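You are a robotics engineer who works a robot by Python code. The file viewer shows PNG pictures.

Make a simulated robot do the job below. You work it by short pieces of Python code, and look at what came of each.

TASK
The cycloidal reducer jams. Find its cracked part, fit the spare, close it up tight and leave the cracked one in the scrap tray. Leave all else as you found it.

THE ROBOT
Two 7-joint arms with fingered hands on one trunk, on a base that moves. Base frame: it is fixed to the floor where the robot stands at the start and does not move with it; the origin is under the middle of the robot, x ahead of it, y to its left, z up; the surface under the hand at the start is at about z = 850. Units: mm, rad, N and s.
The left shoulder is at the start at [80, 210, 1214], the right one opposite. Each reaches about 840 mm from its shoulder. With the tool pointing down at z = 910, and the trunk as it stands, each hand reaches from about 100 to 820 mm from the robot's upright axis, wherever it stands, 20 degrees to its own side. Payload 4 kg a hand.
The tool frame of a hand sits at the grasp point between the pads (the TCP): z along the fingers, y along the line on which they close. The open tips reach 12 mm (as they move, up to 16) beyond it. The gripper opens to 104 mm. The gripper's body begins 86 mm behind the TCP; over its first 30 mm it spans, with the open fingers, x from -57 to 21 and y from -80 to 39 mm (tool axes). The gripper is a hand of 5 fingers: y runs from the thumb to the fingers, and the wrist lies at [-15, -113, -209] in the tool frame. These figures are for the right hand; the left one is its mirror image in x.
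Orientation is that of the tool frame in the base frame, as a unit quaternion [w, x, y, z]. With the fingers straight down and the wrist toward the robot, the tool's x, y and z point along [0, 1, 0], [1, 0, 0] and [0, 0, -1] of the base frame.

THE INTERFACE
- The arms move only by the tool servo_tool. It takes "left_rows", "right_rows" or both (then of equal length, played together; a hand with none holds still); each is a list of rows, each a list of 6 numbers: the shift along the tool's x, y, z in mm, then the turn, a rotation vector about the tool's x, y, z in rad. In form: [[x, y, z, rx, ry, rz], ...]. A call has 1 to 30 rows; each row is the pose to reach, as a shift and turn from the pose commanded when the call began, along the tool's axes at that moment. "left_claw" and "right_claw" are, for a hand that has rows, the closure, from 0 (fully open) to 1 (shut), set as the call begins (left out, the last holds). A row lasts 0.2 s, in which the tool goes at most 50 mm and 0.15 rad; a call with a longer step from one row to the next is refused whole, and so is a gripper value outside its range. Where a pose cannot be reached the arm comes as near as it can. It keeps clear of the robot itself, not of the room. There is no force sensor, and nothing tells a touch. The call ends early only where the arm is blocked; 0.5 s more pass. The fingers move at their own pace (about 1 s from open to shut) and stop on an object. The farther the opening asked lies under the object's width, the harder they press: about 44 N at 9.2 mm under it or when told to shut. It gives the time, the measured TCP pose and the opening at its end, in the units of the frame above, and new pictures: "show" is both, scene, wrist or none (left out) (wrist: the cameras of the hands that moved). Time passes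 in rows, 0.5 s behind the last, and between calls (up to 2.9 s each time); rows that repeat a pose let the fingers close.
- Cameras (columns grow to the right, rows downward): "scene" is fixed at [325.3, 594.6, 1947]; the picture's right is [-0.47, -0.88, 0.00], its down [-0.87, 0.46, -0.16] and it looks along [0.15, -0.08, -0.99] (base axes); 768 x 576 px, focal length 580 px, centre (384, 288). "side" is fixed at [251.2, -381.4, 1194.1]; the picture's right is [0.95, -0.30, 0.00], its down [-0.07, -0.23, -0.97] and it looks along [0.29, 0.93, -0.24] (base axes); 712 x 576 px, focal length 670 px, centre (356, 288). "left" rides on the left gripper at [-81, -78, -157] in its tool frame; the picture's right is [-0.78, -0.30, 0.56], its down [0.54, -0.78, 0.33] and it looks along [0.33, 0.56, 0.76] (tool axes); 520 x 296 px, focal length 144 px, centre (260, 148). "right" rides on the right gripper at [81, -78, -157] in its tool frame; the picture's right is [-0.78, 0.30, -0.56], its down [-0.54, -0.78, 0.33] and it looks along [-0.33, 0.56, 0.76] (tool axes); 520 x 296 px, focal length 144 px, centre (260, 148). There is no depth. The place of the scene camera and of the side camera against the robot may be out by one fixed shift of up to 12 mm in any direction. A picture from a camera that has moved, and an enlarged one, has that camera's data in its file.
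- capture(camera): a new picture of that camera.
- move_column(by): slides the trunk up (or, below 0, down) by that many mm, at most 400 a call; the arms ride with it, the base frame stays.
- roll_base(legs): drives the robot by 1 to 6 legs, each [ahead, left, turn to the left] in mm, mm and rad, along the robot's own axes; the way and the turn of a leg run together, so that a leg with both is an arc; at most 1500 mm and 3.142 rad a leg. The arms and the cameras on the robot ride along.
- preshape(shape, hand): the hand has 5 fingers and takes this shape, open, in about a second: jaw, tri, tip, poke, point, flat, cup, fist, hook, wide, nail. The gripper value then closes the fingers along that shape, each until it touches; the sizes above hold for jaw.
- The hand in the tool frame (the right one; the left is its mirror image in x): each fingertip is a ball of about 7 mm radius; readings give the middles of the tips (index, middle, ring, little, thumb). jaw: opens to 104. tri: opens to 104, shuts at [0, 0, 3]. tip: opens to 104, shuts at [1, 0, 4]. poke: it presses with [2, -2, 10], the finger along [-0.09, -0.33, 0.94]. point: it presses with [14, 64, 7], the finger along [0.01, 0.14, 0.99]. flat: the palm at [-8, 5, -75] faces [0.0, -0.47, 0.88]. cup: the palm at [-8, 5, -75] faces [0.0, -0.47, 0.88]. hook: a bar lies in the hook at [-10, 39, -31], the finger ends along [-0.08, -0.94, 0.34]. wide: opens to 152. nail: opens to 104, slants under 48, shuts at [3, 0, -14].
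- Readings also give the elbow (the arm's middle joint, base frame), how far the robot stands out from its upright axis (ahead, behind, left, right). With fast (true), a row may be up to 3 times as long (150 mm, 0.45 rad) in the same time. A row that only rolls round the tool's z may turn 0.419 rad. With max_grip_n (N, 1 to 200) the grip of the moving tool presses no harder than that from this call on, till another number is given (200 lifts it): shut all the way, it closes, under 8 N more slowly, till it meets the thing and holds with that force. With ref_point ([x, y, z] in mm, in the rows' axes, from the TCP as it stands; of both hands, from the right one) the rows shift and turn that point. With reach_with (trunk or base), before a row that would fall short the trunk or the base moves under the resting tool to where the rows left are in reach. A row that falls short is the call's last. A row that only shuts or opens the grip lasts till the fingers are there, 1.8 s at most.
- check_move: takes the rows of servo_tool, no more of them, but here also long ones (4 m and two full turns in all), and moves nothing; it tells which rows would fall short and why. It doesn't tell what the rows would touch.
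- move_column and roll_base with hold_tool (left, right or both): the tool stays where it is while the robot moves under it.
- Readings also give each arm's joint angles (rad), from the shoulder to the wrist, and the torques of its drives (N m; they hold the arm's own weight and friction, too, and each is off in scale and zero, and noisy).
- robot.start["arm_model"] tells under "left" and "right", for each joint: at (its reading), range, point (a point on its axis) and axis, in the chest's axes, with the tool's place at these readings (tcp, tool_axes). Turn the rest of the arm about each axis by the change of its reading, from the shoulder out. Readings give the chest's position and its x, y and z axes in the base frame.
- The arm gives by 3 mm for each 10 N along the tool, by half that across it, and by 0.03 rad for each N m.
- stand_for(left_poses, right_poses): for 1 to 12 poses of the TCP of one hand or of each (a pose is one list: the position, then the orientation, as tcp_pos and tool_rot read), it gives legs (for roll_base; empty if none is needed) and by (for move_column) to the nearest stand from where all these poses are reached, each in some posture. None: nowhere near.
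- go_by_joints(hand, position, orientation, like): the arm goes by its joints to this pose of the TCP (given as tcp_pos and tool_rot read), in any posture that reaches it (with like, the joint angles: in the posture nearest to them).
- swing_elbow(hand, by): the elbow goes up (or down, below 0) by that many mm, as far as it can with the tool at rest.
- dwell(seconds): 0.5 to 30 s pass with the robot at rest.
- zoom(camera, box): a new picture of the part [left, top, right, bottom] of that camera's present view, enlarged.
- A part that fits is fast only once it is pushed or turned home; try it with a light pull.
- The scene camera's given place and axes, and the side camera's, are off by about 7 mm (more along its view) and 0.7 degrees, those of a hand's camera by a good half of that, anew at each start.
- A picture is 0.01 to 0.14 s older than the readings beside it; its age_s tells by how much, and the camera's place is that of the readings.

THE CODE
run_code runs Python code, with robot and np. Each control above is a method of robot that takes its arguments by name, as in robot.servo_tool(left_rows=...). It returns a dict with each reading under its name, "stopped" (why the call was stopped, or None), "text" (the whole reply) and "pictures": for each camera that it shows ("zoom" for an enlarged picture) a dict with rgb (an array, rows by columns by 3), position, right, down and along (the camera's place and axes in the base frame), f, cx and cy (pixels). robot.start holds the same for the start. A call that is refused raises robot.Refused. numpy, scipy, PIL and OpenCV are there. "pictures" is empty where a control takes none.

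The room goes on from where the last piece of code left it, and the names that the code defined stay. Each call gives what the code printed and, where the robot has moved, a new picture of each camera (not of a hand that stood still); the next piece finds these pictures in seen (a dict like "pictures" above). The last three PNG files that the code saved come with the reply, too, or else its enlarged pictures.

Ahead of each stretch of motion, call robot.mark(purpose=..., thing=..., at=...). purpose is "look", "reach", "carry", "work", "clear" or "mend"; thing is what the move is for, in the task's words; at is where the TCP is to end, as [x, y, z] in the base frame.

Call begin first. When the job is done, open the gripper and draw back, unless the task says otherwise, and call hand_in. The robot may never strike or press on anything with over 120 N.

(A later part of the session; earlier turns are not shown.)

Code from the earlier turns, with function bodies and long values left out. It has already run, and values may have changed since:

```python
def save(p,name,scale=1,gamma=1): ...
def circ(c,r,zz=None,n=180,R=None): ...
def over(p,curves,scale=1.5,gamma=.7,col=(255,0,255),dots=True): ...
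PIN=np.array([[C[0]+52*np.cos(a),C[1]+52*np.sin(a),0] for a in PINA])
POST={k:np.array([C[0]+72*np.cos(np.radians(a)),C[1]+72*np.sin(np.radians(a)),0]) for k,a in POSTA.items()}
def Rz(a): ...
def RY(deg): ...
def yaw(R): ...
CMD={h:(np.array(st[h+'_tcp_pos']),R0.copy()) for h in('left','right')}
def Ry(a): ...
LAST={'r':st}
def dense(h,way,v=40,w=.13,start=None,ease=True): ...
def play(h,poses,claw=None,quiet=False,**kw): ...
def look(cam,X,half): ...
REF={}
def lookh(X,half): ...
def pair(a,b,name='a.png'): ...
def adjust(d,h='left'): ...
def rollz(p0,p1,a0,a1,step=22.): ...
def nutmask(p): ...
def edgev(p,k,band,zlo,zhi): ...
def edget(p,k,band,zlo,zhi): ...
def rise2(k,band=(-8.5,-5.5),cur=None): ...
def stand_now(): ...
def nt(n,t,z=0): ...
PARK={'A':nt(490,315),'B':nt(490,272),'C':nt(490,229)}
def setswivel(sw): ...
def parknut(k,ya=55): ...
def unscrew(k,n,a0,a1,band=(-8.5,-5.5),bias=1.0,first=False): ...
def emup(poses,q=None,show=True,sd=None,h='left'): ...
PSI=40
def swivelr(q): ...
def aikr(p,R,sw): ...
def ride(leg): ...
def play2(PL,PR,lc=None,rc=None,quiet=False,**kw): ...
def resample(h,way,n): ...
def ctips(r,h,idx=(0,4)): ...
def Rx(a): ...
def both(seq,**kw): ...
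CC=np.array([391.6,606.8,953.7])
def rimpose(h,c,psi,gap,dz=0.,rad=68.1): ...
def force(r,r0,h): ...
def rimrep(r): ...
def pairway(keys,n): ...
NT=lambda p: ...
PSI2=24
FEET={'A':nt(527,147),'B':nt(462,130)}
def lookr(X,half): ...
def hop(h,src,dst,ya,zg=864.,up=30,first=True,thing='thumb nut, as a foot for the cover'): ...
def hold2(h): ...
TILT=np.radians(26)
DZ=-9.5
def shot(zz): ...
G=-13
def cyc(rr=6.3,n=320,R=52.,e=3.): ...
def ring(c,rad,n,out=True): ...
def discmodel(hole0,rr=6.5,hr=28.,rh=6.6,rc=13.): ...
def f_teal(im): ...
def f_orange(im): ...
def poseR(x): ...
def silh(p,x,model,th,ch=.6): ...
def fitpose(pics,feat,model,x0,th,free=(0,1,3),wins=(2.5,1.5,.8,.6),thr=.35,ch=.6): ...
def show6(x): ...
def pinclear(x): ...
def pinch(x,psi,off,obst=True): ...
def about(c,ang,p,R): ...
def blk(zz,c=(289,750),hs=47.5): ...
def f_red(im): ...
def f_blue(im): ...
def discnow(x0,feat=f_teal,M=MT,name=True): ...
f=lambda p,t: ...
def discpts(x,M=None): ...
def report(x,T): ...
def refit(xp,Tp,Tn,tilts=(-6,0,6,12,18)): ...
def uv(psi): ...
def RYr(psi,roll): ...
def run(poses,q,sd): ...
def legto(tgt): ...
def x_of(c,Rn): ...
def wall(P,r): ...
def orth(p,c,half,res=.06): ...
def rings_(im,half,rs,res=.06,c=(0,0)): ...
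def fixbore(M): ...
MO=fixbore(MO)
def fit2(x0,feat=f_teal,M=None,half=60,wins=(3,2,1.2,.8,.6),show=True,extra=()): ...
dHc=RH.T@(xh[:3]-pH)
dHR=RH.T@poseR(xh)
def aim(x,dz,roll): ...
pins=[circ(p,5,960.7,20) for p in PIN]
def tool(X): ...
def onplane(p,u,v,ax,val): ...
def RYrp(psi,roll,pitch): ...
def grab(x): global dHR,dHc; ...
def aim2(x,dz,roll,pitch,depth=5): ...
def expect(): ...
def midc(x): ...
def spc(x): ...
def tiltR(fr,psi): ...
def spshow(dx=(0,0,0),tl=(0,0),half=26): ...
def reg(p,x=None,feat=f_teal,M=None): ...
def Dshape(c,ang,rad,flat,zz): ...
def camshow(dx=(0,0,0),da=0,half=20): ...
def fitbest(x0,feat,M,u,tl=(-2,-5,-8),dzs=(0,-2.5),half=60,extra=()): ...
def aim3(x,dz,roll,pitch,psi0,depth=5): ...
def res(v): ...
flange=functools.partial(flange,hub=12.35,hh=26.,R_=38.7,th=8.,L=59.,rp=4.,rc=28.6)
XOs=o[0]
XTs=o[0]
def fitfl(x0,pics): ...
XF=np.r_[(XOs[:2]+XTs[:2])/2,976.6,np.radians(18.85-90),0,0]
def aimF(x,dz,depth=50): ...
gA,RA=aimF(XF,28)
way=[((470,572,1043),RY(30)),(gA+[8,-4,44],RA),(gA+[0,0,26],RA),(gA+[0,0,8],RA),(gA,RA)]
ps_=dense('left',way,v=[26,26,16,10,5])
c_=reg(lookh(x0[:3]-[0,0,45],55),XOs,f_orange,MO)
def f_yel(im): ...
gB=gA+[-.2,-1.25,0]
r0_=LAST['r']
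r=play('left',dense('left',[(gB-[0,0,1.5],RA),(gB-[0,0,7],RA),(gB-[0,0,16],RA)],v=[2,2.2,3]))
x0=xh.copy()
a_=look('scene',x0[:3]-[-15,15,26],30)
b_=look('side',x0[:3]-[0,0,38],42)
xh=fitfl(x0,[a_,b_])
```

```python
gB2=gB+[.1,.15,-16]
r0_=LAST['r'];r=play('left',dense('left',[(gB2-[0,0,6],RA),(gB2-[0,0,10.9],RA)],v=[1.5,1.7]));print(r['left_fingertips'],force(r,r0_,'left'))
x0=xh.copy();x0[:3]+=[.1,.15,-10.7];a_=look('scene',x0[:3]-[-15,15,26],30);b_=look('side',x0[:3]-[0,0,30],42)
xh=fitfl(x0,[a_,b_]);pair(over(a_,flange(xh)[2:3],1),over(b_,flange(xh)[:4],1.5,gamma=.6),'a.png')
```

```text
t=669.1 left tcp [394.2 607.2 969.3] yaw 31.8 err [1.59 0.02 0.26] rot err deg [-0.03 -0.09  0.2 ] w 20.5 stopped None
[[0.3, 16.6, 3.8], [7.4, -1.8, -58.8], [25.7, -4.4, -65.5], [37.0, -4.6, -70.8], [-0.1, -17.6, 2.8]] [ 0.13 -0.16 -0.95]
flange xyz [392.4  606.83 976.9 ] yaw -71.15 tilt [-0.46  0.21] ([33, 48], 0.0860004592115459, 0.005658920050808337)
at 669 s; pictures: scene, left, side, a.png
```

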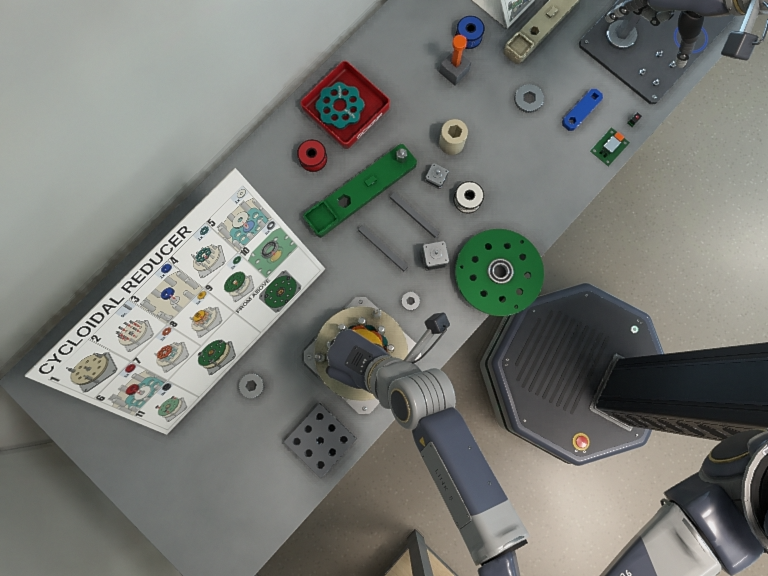

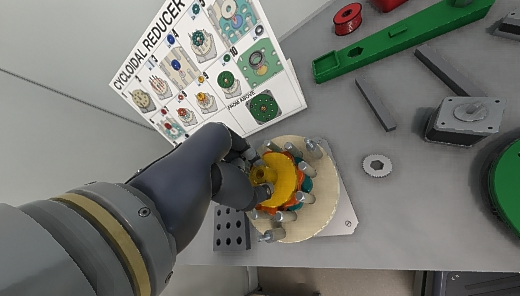

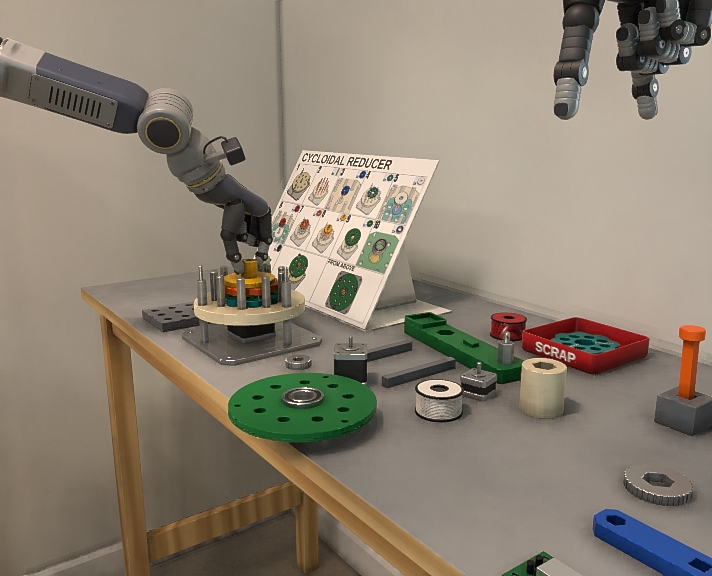

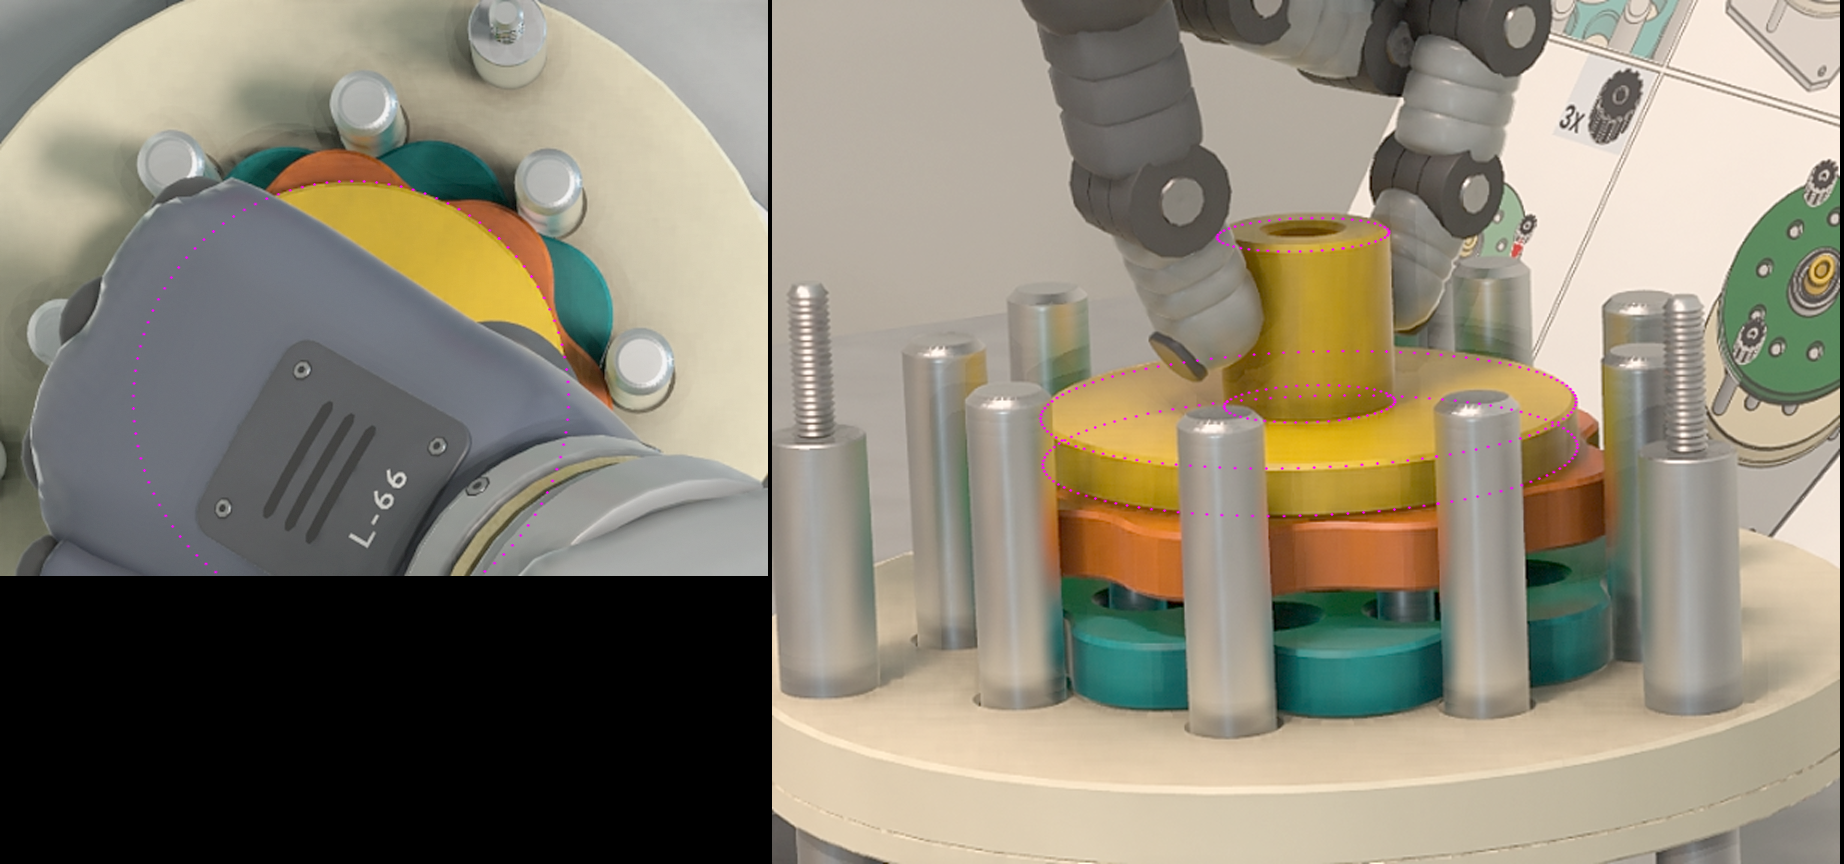

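```python
pH,RH=CMD['left'];play('left',[(pH+[-.3,.2,-.3],RH)],quiet=True);pH,RH=CMD['left']
robot.mark(purpose='clear',thing='yellow output flange',at=list(map(float,pH+[0,0,40])))
r=play('left',hold2('left'),claw=.6);print(r['left_fingertips'])
print(TILT,DZ,G,PSI,PSI2,CC,PARK,FEET,POST)
cv=look('scene',np.array([407,309,876.]),95);cd=look('side',np.array([407,309,870.]),75);pair(over(cv,[],1.3),over(cd,[],1.3),'a.png')
```

```text
t=673.0 left tcp [392.5 607.7 969. ] yaw 31.8 err [0.19 0.32 0.26] rot err deg [-0.03 -0.09  0.2 ] w 42.0 stopped None
[[0.1, 28.2, 4.8], [9.6, -4.1, -48.5], [23.9, -6.7, -56.7], [36.0, -7.5, -62.5], [0.2, -28.8, 3.1]]
0.4537856055185257 -9.5 -13 40 24 [391.6 606.8 953.7] {'A': array([363.23, 455.11,   0.  ]), 'B': array([376.99, 414.38,   0.  ]), 'C': array([390.75, 373.66,   0.  ]), 'stack': array([300., 912.,   0.]), 'cover': array([407.13, 309.56, 866.  ]), 'flange': array([551.92, 536.8 ,   0.  ]), 'orange': array([289., 750.,   0.]), 'orangeT': array([296., 736.,   0.]), 'cam': array([388., 447.,   0.]), 'spacerT': array([389.9, 448.3, 870.2])} {'A': array([452.03, 307.85,   0.  ]), 'B': array([395.91, 270.95,   0.  ])} {'A': array([436.99, 550.75,   0.  ]), 'B': array([320.66, 595.69,   0.  ]), 'C': array([417.74, 673.97,   0.  ])}
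at 673 s; pictures: scene, left, side, a.png
```

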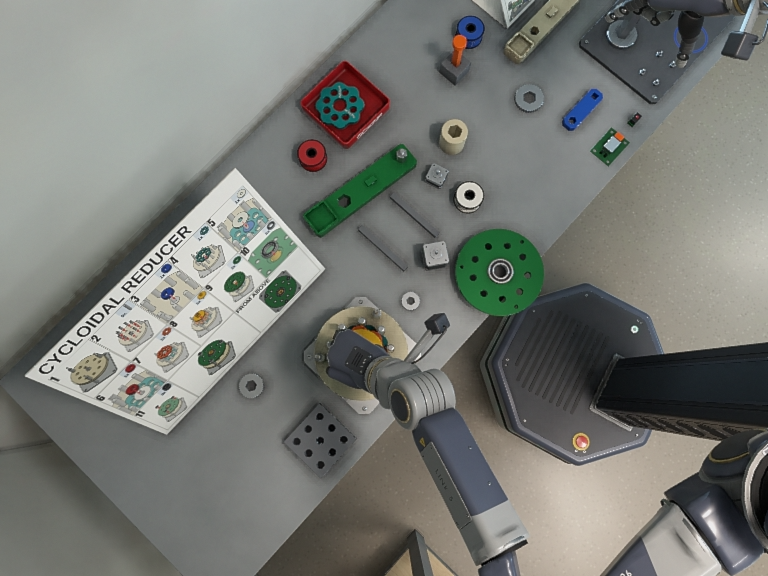

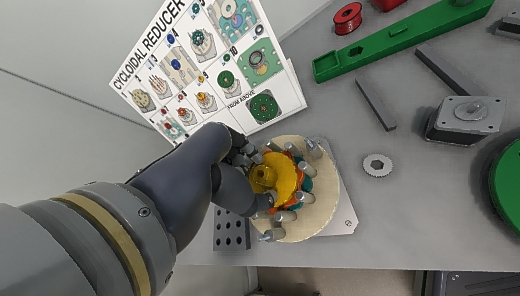

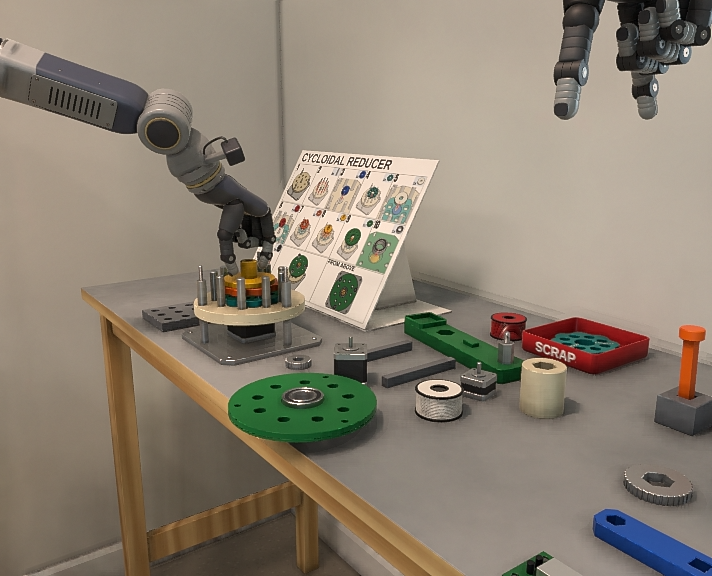

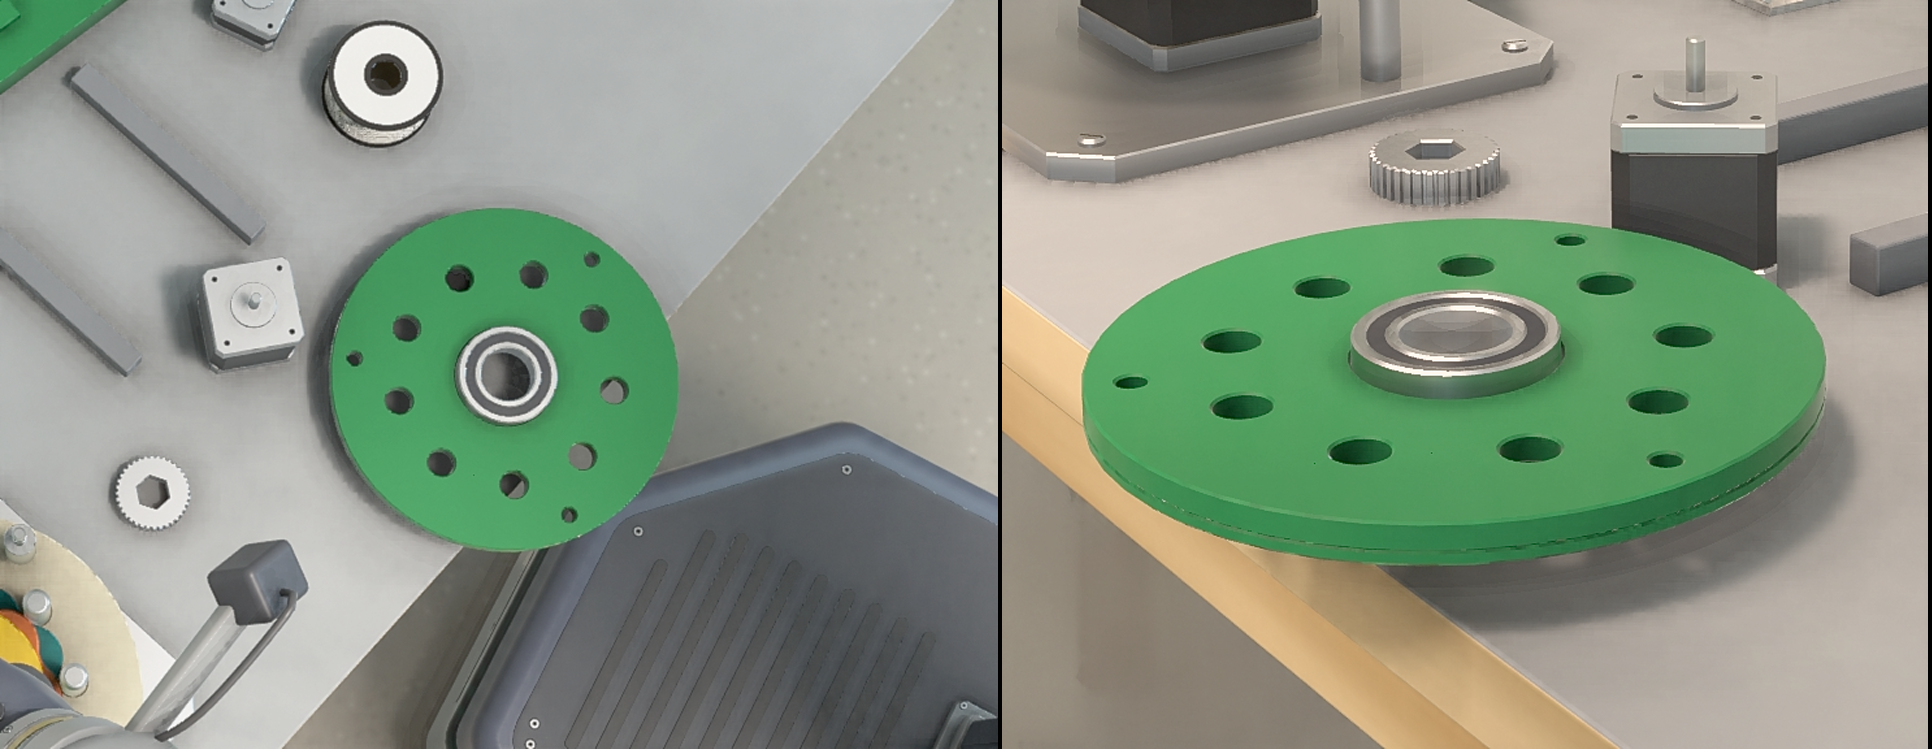

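```python
def f_green(im): im=im.astype(np.float32);return np.clip((im[...,1]-(im[...,0]+im[...,2])/2)/(im.sum(2)/3+12)*1.8,0,1)
L_=[ring((0,0),83,160)]+[ring(52*np.array([np.cos(a),np.sin(a)]),6.4,24,False) for a in np.radians(8.88+40*np.arange(9))]+[ring(72*np.array([np.cos(a),np.sin(a)]),3.3,14,False) for a in np.radians([-51.12,68.88,188.88])]
MCV=(np.vstack([l[0] for l in L_]),np.vstack([l[1] for l in L_]))
o=fitpose([cv,cd],f_green,MCV,[406,308,876,np.radians(-16),0,0],10,free=(0,1,2,3,4,5),wins=(4,3,2,1.2,.8,.6));print(show6(o[0]),o[1:]);xcv=o[0]
pair(over(cv,[silh(cv,xcv,MCV,10)[0]],1.3),over(cd,[silh(cd,xcv,MCV,10)[0]],1.3),'a.png')
cP=xcv[:3]-[0,0,10];psP=40+np.degrees(xcv[3]);print(cP,psP)
qL=np.array(LAST['r']['left_joint angles']);qR=np.array(LAST['r']['right_joint angles'])
def ways():
    lp=rimpose('left',cP,psP,8,DZ);rp=rimpose('right',cP,psP,8,DZ);pH,RH=CMD['left']
    wl=[(pH+[0,0,30],RH),((392,570,1006),RH),((383,480,1000),rimpose('left',cP,27,8,DZ)[1]),(lp[0]+[-4,12,60],lp[1]),(lp[0]+[0,1,20],lp[1]),lp]
    wr=[((520,130,1090),RY(25)@Ry(TILT*.5)),(rp[0]+[10,-22,70],rp[1]),(rp[0]+[0,-1,20],rp[1]),rp]
    return wl,wr
wl,wr=ways();PL=resample('left',wl,15);PR=resample('right',wr,15)
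q1=emup(PL,qL);q2=emup(PR,qR,h='right')
keys=[(cP,psP,-12.5,DZ),(cP+[0,0,60],psP,-12.5,DZ),(cP*[1,1,0]+[-3,50,995],psP+3,-12.5,DZ),(CC+[2,-50,50],38,-12.5,DZ),(CC+[0,0,40],40,-12.5,DZ),(CC,40,-12.5,DZ)]
seq=pairway(keys,30);emup([rimpose('left',*a) for a in seq],q1);emup([rimpose('right',*a) for a in seq],q2,h='right')
```

```text
xyz [404.86 306.42 876.79] yaw -14.40 tilt [ 0.15 -0.1 ] ([311, 149], 0.1711614471792499, 0.07731878978048853)
[404.86 306.42 866.79] 25.601778322527572
left rows 15 ok True min margin 0.38 (j3 row 14) min|q6| 0.52 end [ 1.33  0.85 -2.18  1.78  0.46 -0.52  1.01] sw 68 elbow [ -57.  504. 1117.]
right rows 15 ok True min margin 0.24 (j4 row 5) min|q6| 0.84 end [ 1.22  0.73 -2.3   1.87 -0.13 -0.84  1.71] sw 0 elbow [ 423. -201. 1092.]
left rows 30 ok True min margin 0.40 (j3 row 0) min|q6| 0.58 end [ 1.32  1.2  -1.77  1.37  1.57 -0.58  0.21] sw 84 elbow [ -73.  549. 1201.]
right rows 30 ok True min margin 0.32 (j3 row 0) min|q6| 0.80 end [-0.25  1.05 -1.25  0.89  0.53 -0.8   1.32] sw 0 elbow [ 451.  112. 1151.]
at 673 s; pictures: a.png
```

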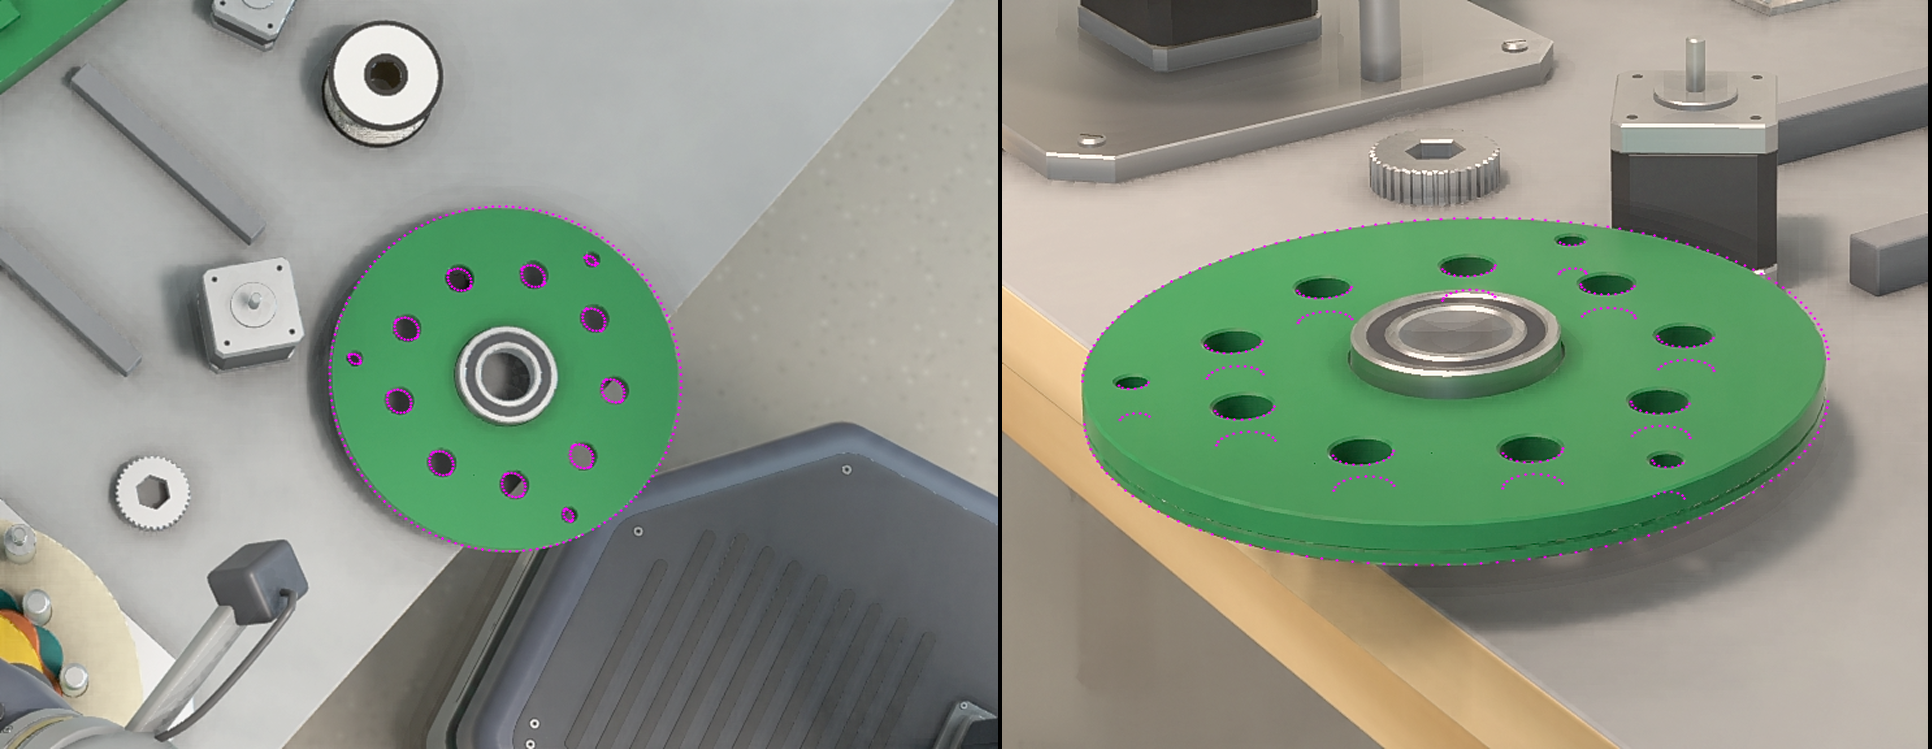

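```python
a=robot.capture(camera='scene')['pictures']['scene'];b=robot.capture(camera='side')['pictures']['side']
from PIL import Image
Image.fromarray(a['rgb']).save('a.png');Image.fromarray(b['rgb']).save('b.png')
print(len(PL),len(PR),PL[0],PL[-1],PR[-1])
```

```text
15 15 (array([392.31, 607.38, 984.71]), array([[-0.52,  0.85,  0.01],
       [ 0.85,  0.52, -0.01],
       [-0.02, -0.  , -1.  ]])) (array([372.33, 376.34, 866.17]), array([[-0.39,  0.9 ,  0.2 ],
       [ 0.81,  0.44, -0.39],
       [-0.44,  0.01, -0.9 ]])) (array([438.97, 237.26, 866.17]), array([[-0.39,  0.9 , -0.18],
       [ 0.81,  0.43,  0.4 ],
       [ 0.44,  0.01, -0.9 ]]))
at 675 s; pictures: a.png, b.png
```

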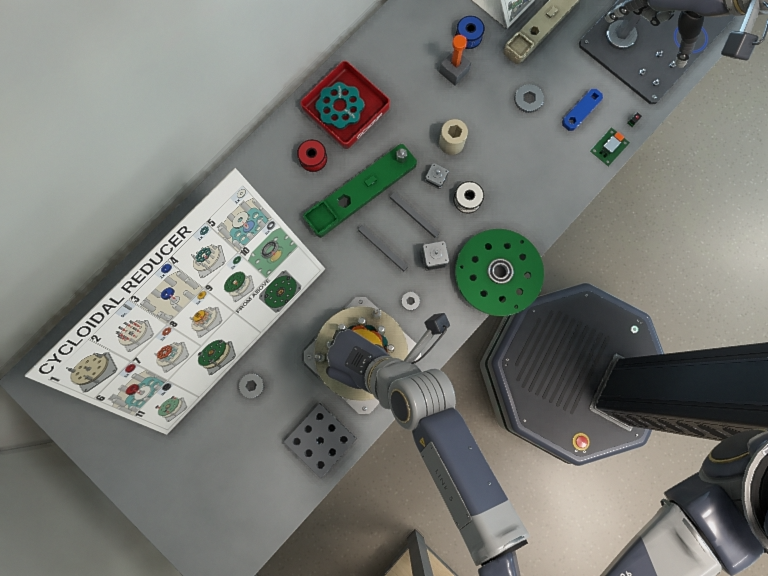

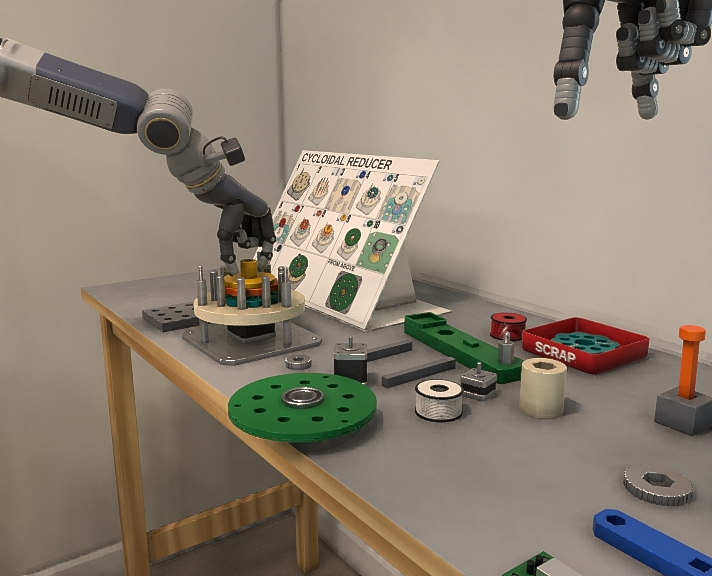

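```python
wl,wr=ways()
wl1=wl[:3];wl2=wl[3:]
for i,(l,r_) in enumerate(zip(PL,PR)): print(i,l[0].round(),r_[0].round())
emup(PL);emup(PR,q=LAST['r']['right_joint angles'],h='right')
print(TILT,PSI)
```

```text
0 [392. 607. 985.] [ 569.   51. 1178.]
1 [ 392.  594. 1001.] [ 558.   68. 1159.]
2 [ 392.  568. 1006.] [ 547.   87. 1138.]
3 [ 390.  550. 1005.] [ 535.  105. 1118.]
4 [ 388.  532. 1003.] [ 525.  122. 1098.]
5 [ 386.  514. 1002.] [ 513.  138. 1076.]
6 [ 385.  495. 1001.] [ 502.  151. 1051.]
7 [383. 478. 998.] [ 492.  164. 1029.]
8 [379. 456. 981.] [ 481.  177. 1005.]
9 [376. 435. 964.] [469. 191. 980.]
10 [372. 413. 946.] [459. 203. 958.]
11 [369. 393. 930.] [448. 217. 933.]
12 [370. 383. 905.] [443. 228. 906.]
13 [372. 377. 878.] [439. 237. 880.]
14 [372. 376. 866.] [439. 237. 866.]
left rows 15 ok True min margin 0.38 (j3 row 14) min|q6| 0.52 end [ 1.33  0.85 -2.18  1.78  0.46 -0.52  1.01] sw 68 elbow [ -57.  504. 1117.]
right rows 15 ok True min margin 0.24 (j4 row 5) min|q6| 0.84 end [ 1.22  0.73 -2.3   1.87 -0.13 -0.84  1.71] sw 0 elbow [ 423. -201. 1092.]
0.4537856055185257 40
at 675 s; pictures: none, as the robot has not moved
```

```python
robot.mark(purpose='reach',thing='cover of the reducer',at=list(map(float,PL[-1][0])))
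r=play2(PL[:8],PR[:8],quiet=True,max_grip_n=200)
r=play2(PL[8:12],PR[8:12],lc=0,rc=0)
print(np.array(r['left_fingertips'])[[0,4]],np.array(r['right_fingertips'])[[0,4]])
s=look('scene',CC,95);d=look('side',CC+[0,0,-5],70)
pair(over(s,pins,1),over(d,pins,1),'a.png')
s=look('scene',cP,120);d=look('side',cP+[0,0,20],110)
pair(over(s,[circ(cP,82.6,876.8)],1),over(d,[circ(cP,82.6,876.8)],1),'b.png')
```

```text
t=679.9 left tcp [370.8 393.1 930.1] yaw 26.2 err [1.71 0.02 0.11] rot err deg [-0.16 -0.26  0.24] w 89.9 stopped None
t=679.9 right tcp [448.8 215.6 933.4] yaw 25.1 err [ 0.45 -0.96  0.32] rot err deg [-0.11 -0.25 -0.28] w 92.0 stopped None
[[  0.9  58.1   1.9]
 [  0.2 -59.1   0.6]] [[  1.4  58.4   1.8]
 [  0.5 -58.3   0.9]]
at 681 s; pictures: scene, right, left, side, a.png, b.png
```

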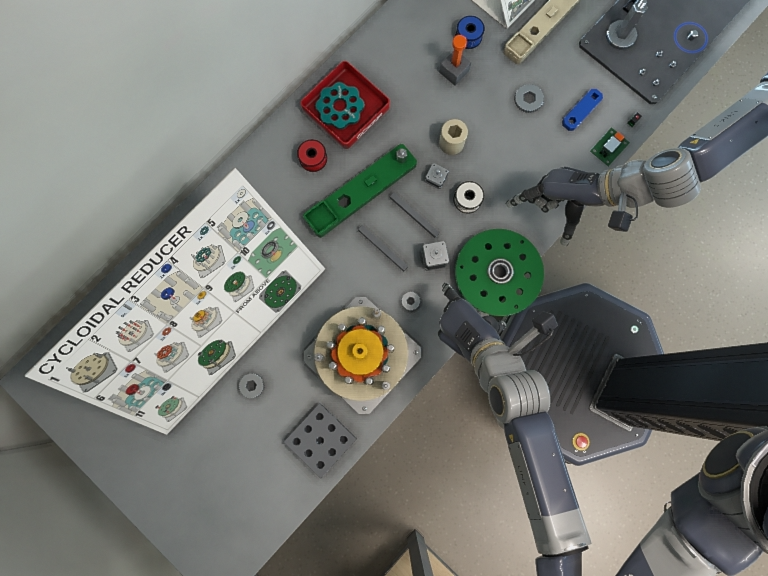

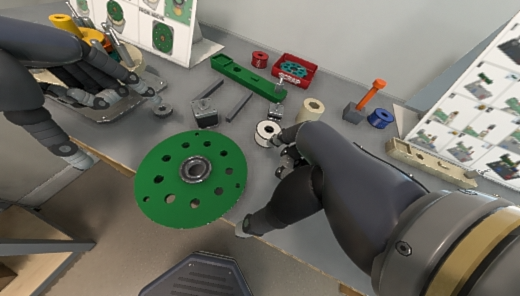

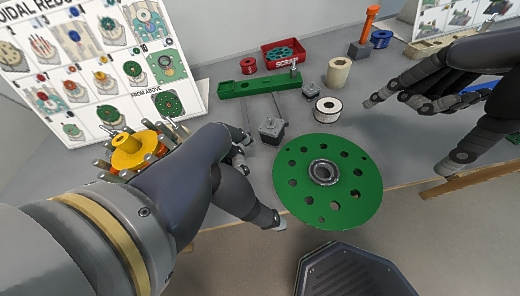

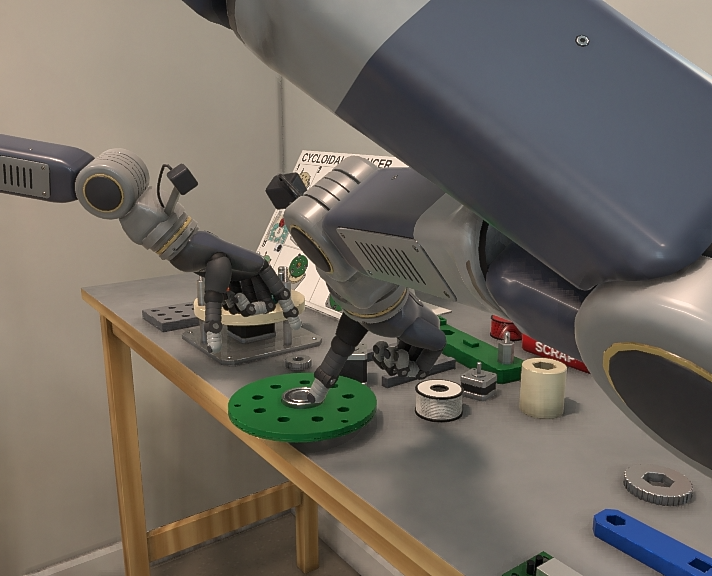

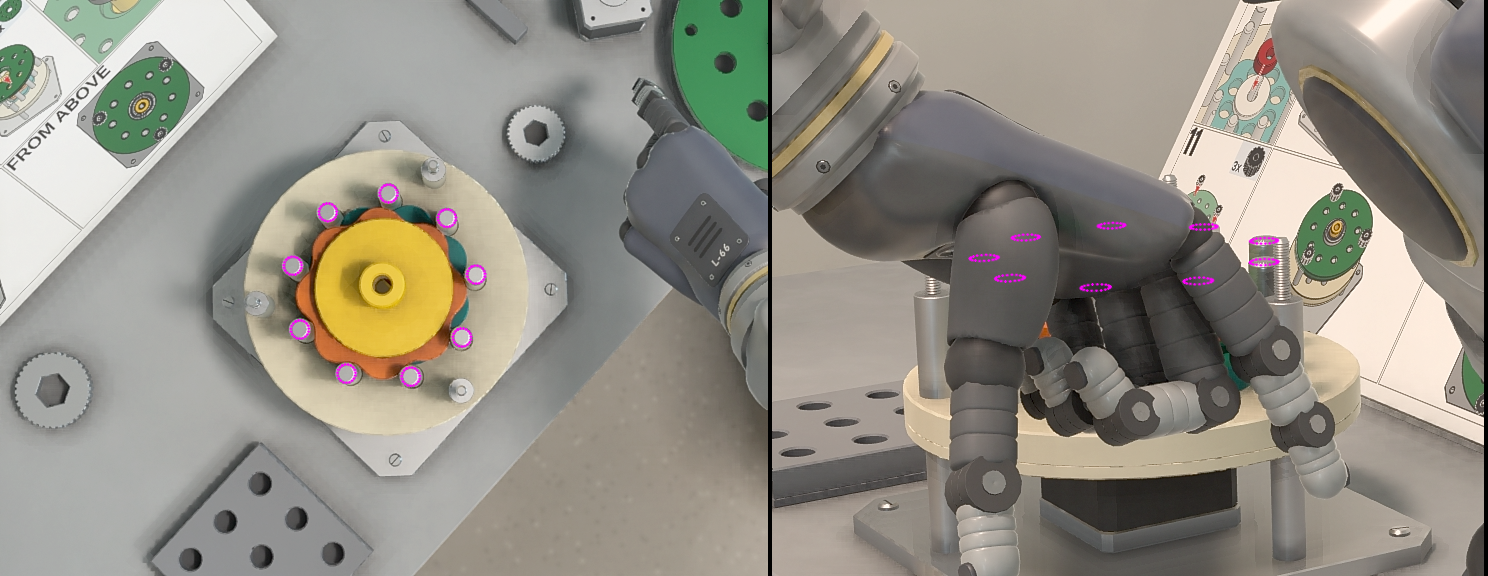

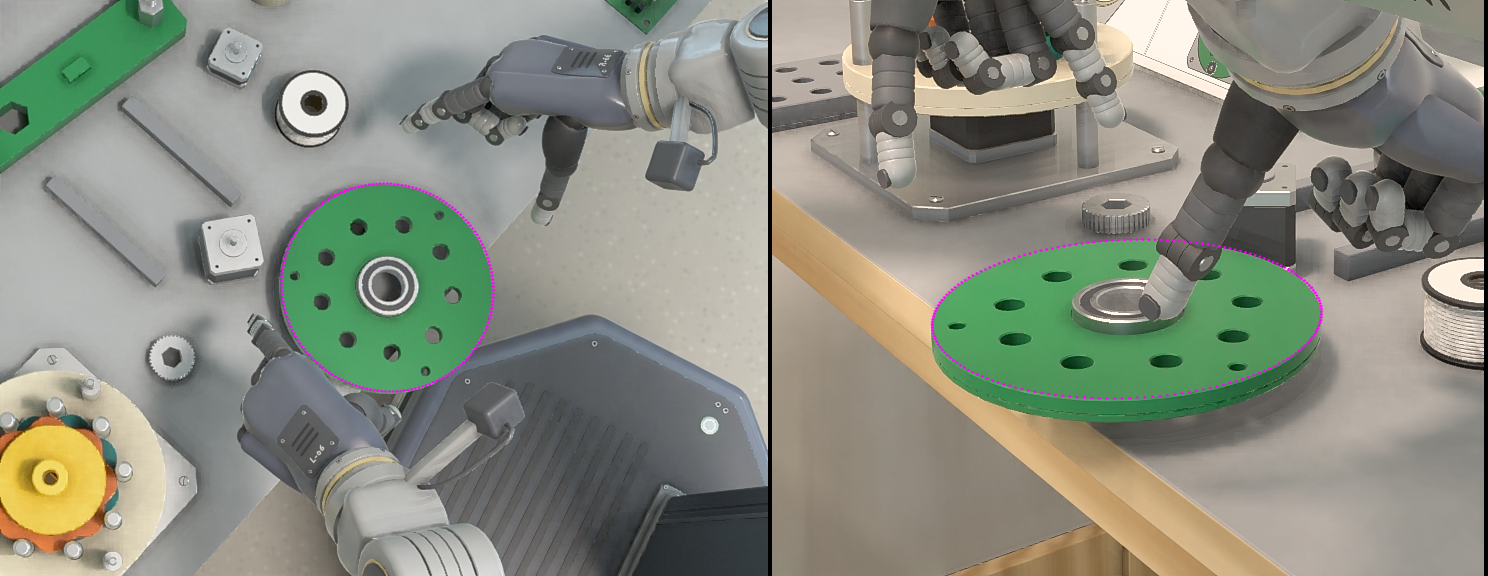

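```python
s=look('scene',CC,42)
print(np.array(PIN).round(1))
print(list(REF.keys()))
pair(over(s,pins,1.4,dots=True),over(REF['s'],pins,1.4),'a.png')
```

```text
[[443.2 614.8   0. ]
 [426.  646.    0. ]
 [392.8 658.8   0. ]
 [359.2 647.3   0. ]
 [340.8 616.8   0. ]
 [346.3 581.7   0. ]
 [373.1 558.3   0. ]
 [408.6 557.6   0. ]
 [436.3 579.9   0. ]]
['sA', 'dA', 'sB', 'dB', 'sC', 'dC', 's', 'd', 'bench', 'spare', 's_open', 'd_open', 's_flange', 'd_flange', 's_orange', 'd_orange', 's_cam', 'd_cam', 's_cam2', 'd_cam2', 's_camz', 'd_camz', 's_campark', 's_teal', 'd_teal', 's_sp', 'd_sp', 's_empty', 'd_empty', 's_blue', 's_campark2', 's_sp_on', 's_cam_on', 's_or_on']
at 683 s; pictures: none, as the robot has not moved
```

View a.png

```text
The path a.png is not an absolute path, it should start with `/`. Maybe you meant /a.png?
```

```python
import os;print(os.getcwd())
save(over(s,pins,1.5,gamma=1)[:, 140:1010],'pins.png')
```

```text
/workdir/runs/start0
at 683 s; pictures: pins.png
```

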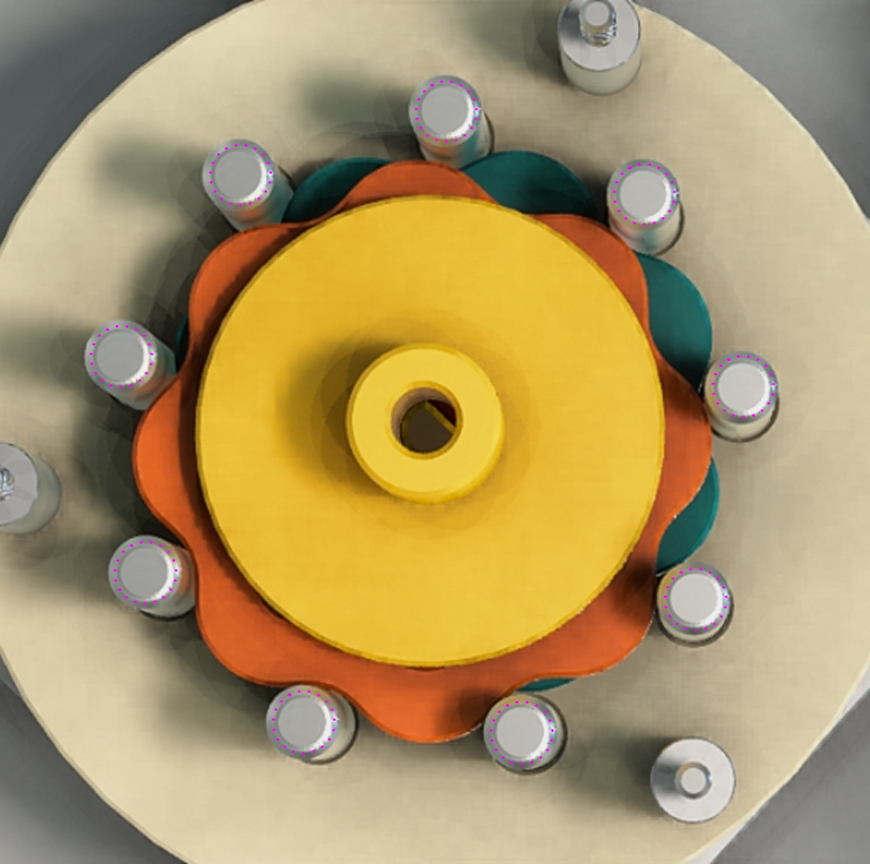

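```python
r=play2(PL[12:],PR[12:]);rb=r
PSI=psP
r=both([(cP,psP,g,DZ) for g in (3,-2,-6,-9.5,-12,-12.5)]+[(cP,psP,-12.5,DZ)]*2)
rimrep(r)
s=look('scene',cP,75);d=look('side',cP+[0,0,10],80)
x,n,e,b=fitpose([s,d],f_green,MCV,xcv,10,free=(0,1,2,3,4,5));print(show6(x),n,e,b)
pair(over(s,[circ(cP,82.6,876.8)],1),over(d,[circ(cP,82.6,876.8)],1),'b.png')
```

```text
t=686.3 left tcp [372.5 375.1 866.7] yaw 26.0 err [ 0.17 -1.24  0.53] rot err deg [-0.03 -0.37  0.08] w 89.9 stopped None
t=686.3 right tcp [438.8 235.7 865.2] yaw 25.4 err [-0.17 -1.56 -0.97] rot err deg [-0.19 -0.26  0.05] w 92.0 stopped None
t=688.4 left tcp [379.9 364.7 863.9] yaw 26.0 err [-1.29  6.85 -2.27] rot err deg [0.37 0.07 0.1 ] w 89.8 stopped None
t=688.4 right tcp [434.6 251.3 866.2] yaw 24.9 err [ 4.49 -4.44  0.03] rot err deg [-0.61 -0.33 -0.44] w 93.0 stopped None
left force lateral/along/up [-11.75   1.71  -1.95] [ -0.4  59.9   0.8   2.6 -59.8   0.6] [-3.22, 1.46, 1.82, 7.15, 0.78, 2.09, 0.54]
right force lateral/along/up [ 8.93 -1.81  1.37] [  0.7  60.6   0.4  -2.5 -59.6   0.7] [-4.25, 0.74, 2.66, 8.87, -0.09, 2.69, 0.75]
xyz [406.93 308.09 876.6 ] yaw -14.09 tilt [ 0.05 -0.05] [266, 102] 0.14292240385490265 0.024720688106248563
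at 689 s; pictures: scene, right, left, side, b.png
```

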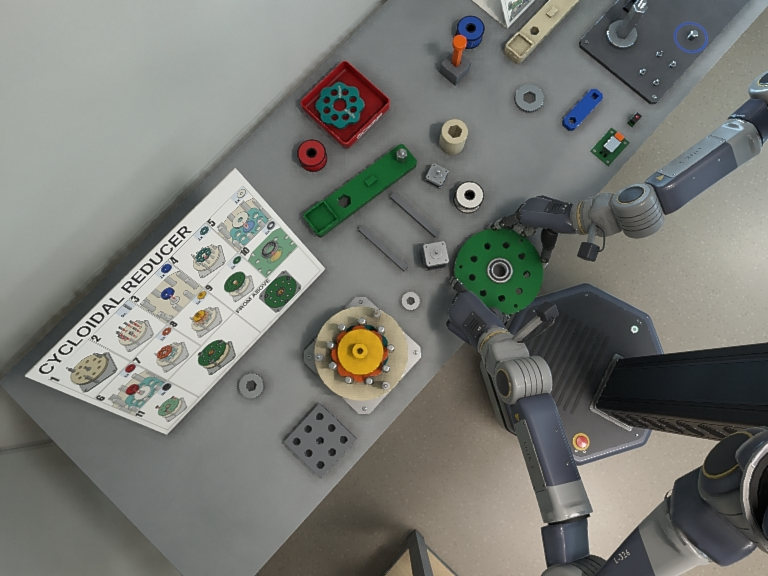

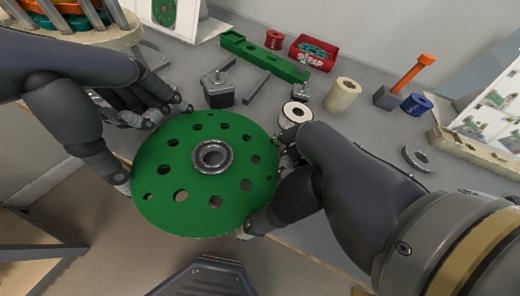

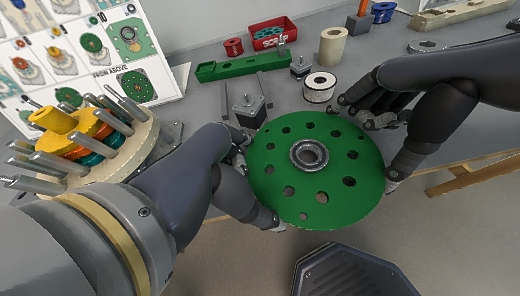

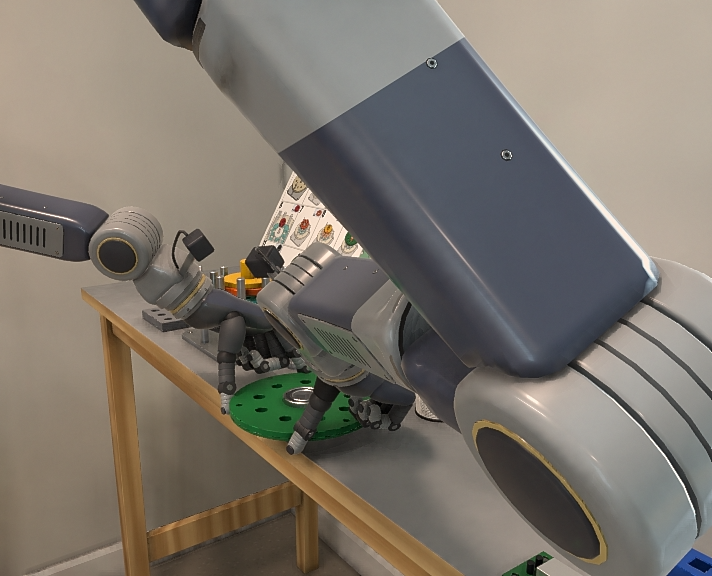

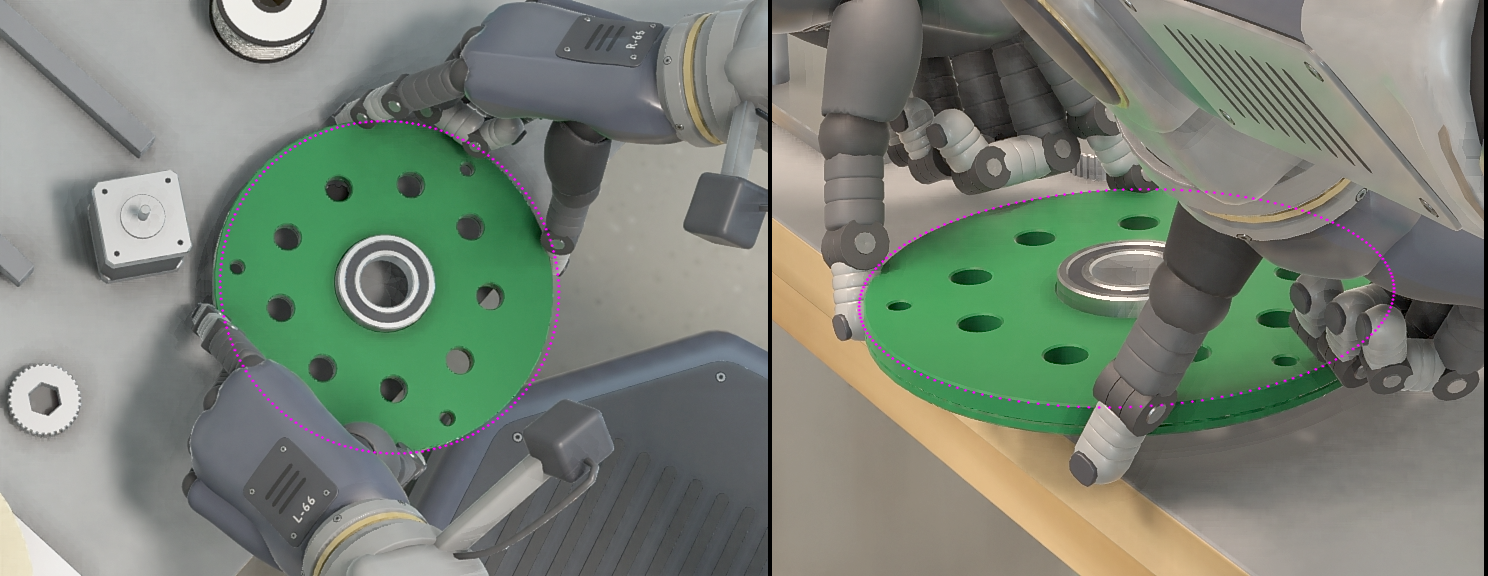

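```python
G=-12.5
robot.mark(purpose='carry',thing='cover of the reducer',at=list(map(float,rimpose('left',CC,40,G,DZ)[0])))
r=both(pairway([(cP,psP,G,DZ),(cP+[0,0,40],psP,G,DZ)],7));rimrep(r)
cH=cP+[0,0,40]
s=look('scene',cH,75);d=look('side',cH+[0,0,0],80)
x0=np.array(x);x0[2]+=36
x,n,e,b=fitpose([s,d],f_green,MCV,x0,10,free=(0,1,2,3,4,5),wins=(5,3,1.5,.8,.6));print(show6(x),n,e,b)
pair(over(s,[circ(x[:3],82.6)],1),over(d,[circ(x[:3],82.6)],1),'b.png')
```

```text
t=690.7 left tcp [380.9 363.6 905.6] yaw 26.5 err [-0.29  5.75 -0.57] rot err deg [0.26 0.09 0.67] w 91.9 stopped None
t=690.7 right tcp [435.3 251.7 903.7] yaw 24.5 err [ 5.19 -4.04 -2.47] rot err deg [-0.69 -0.51 -0.84] w 92.1 stopped None
left force lateral/along/up [-14.     3.33  -4.15] [  0.6  55.    3.9   2.1 -64.9  -1.4] [-4.19, 0.82, 1.6, 7.04, 0.72, 2.06, 0.24]
right force lateral/along/up [10.12 -0.68  1.91] [  0.   55.6   3.3  -1.7 -63.9  -1.3] [-4.53, 0.93, 3.23, 8.98, -0.26, 2.91, 0.59]
xyz [403.12 306.72 916.01] yaw -13.72 tilt [-0.19  1.24] [285, 108] 0.12464175832991688 0.0415112090139082
at 691 s; pictures: scene, right, left, side, b.png
```

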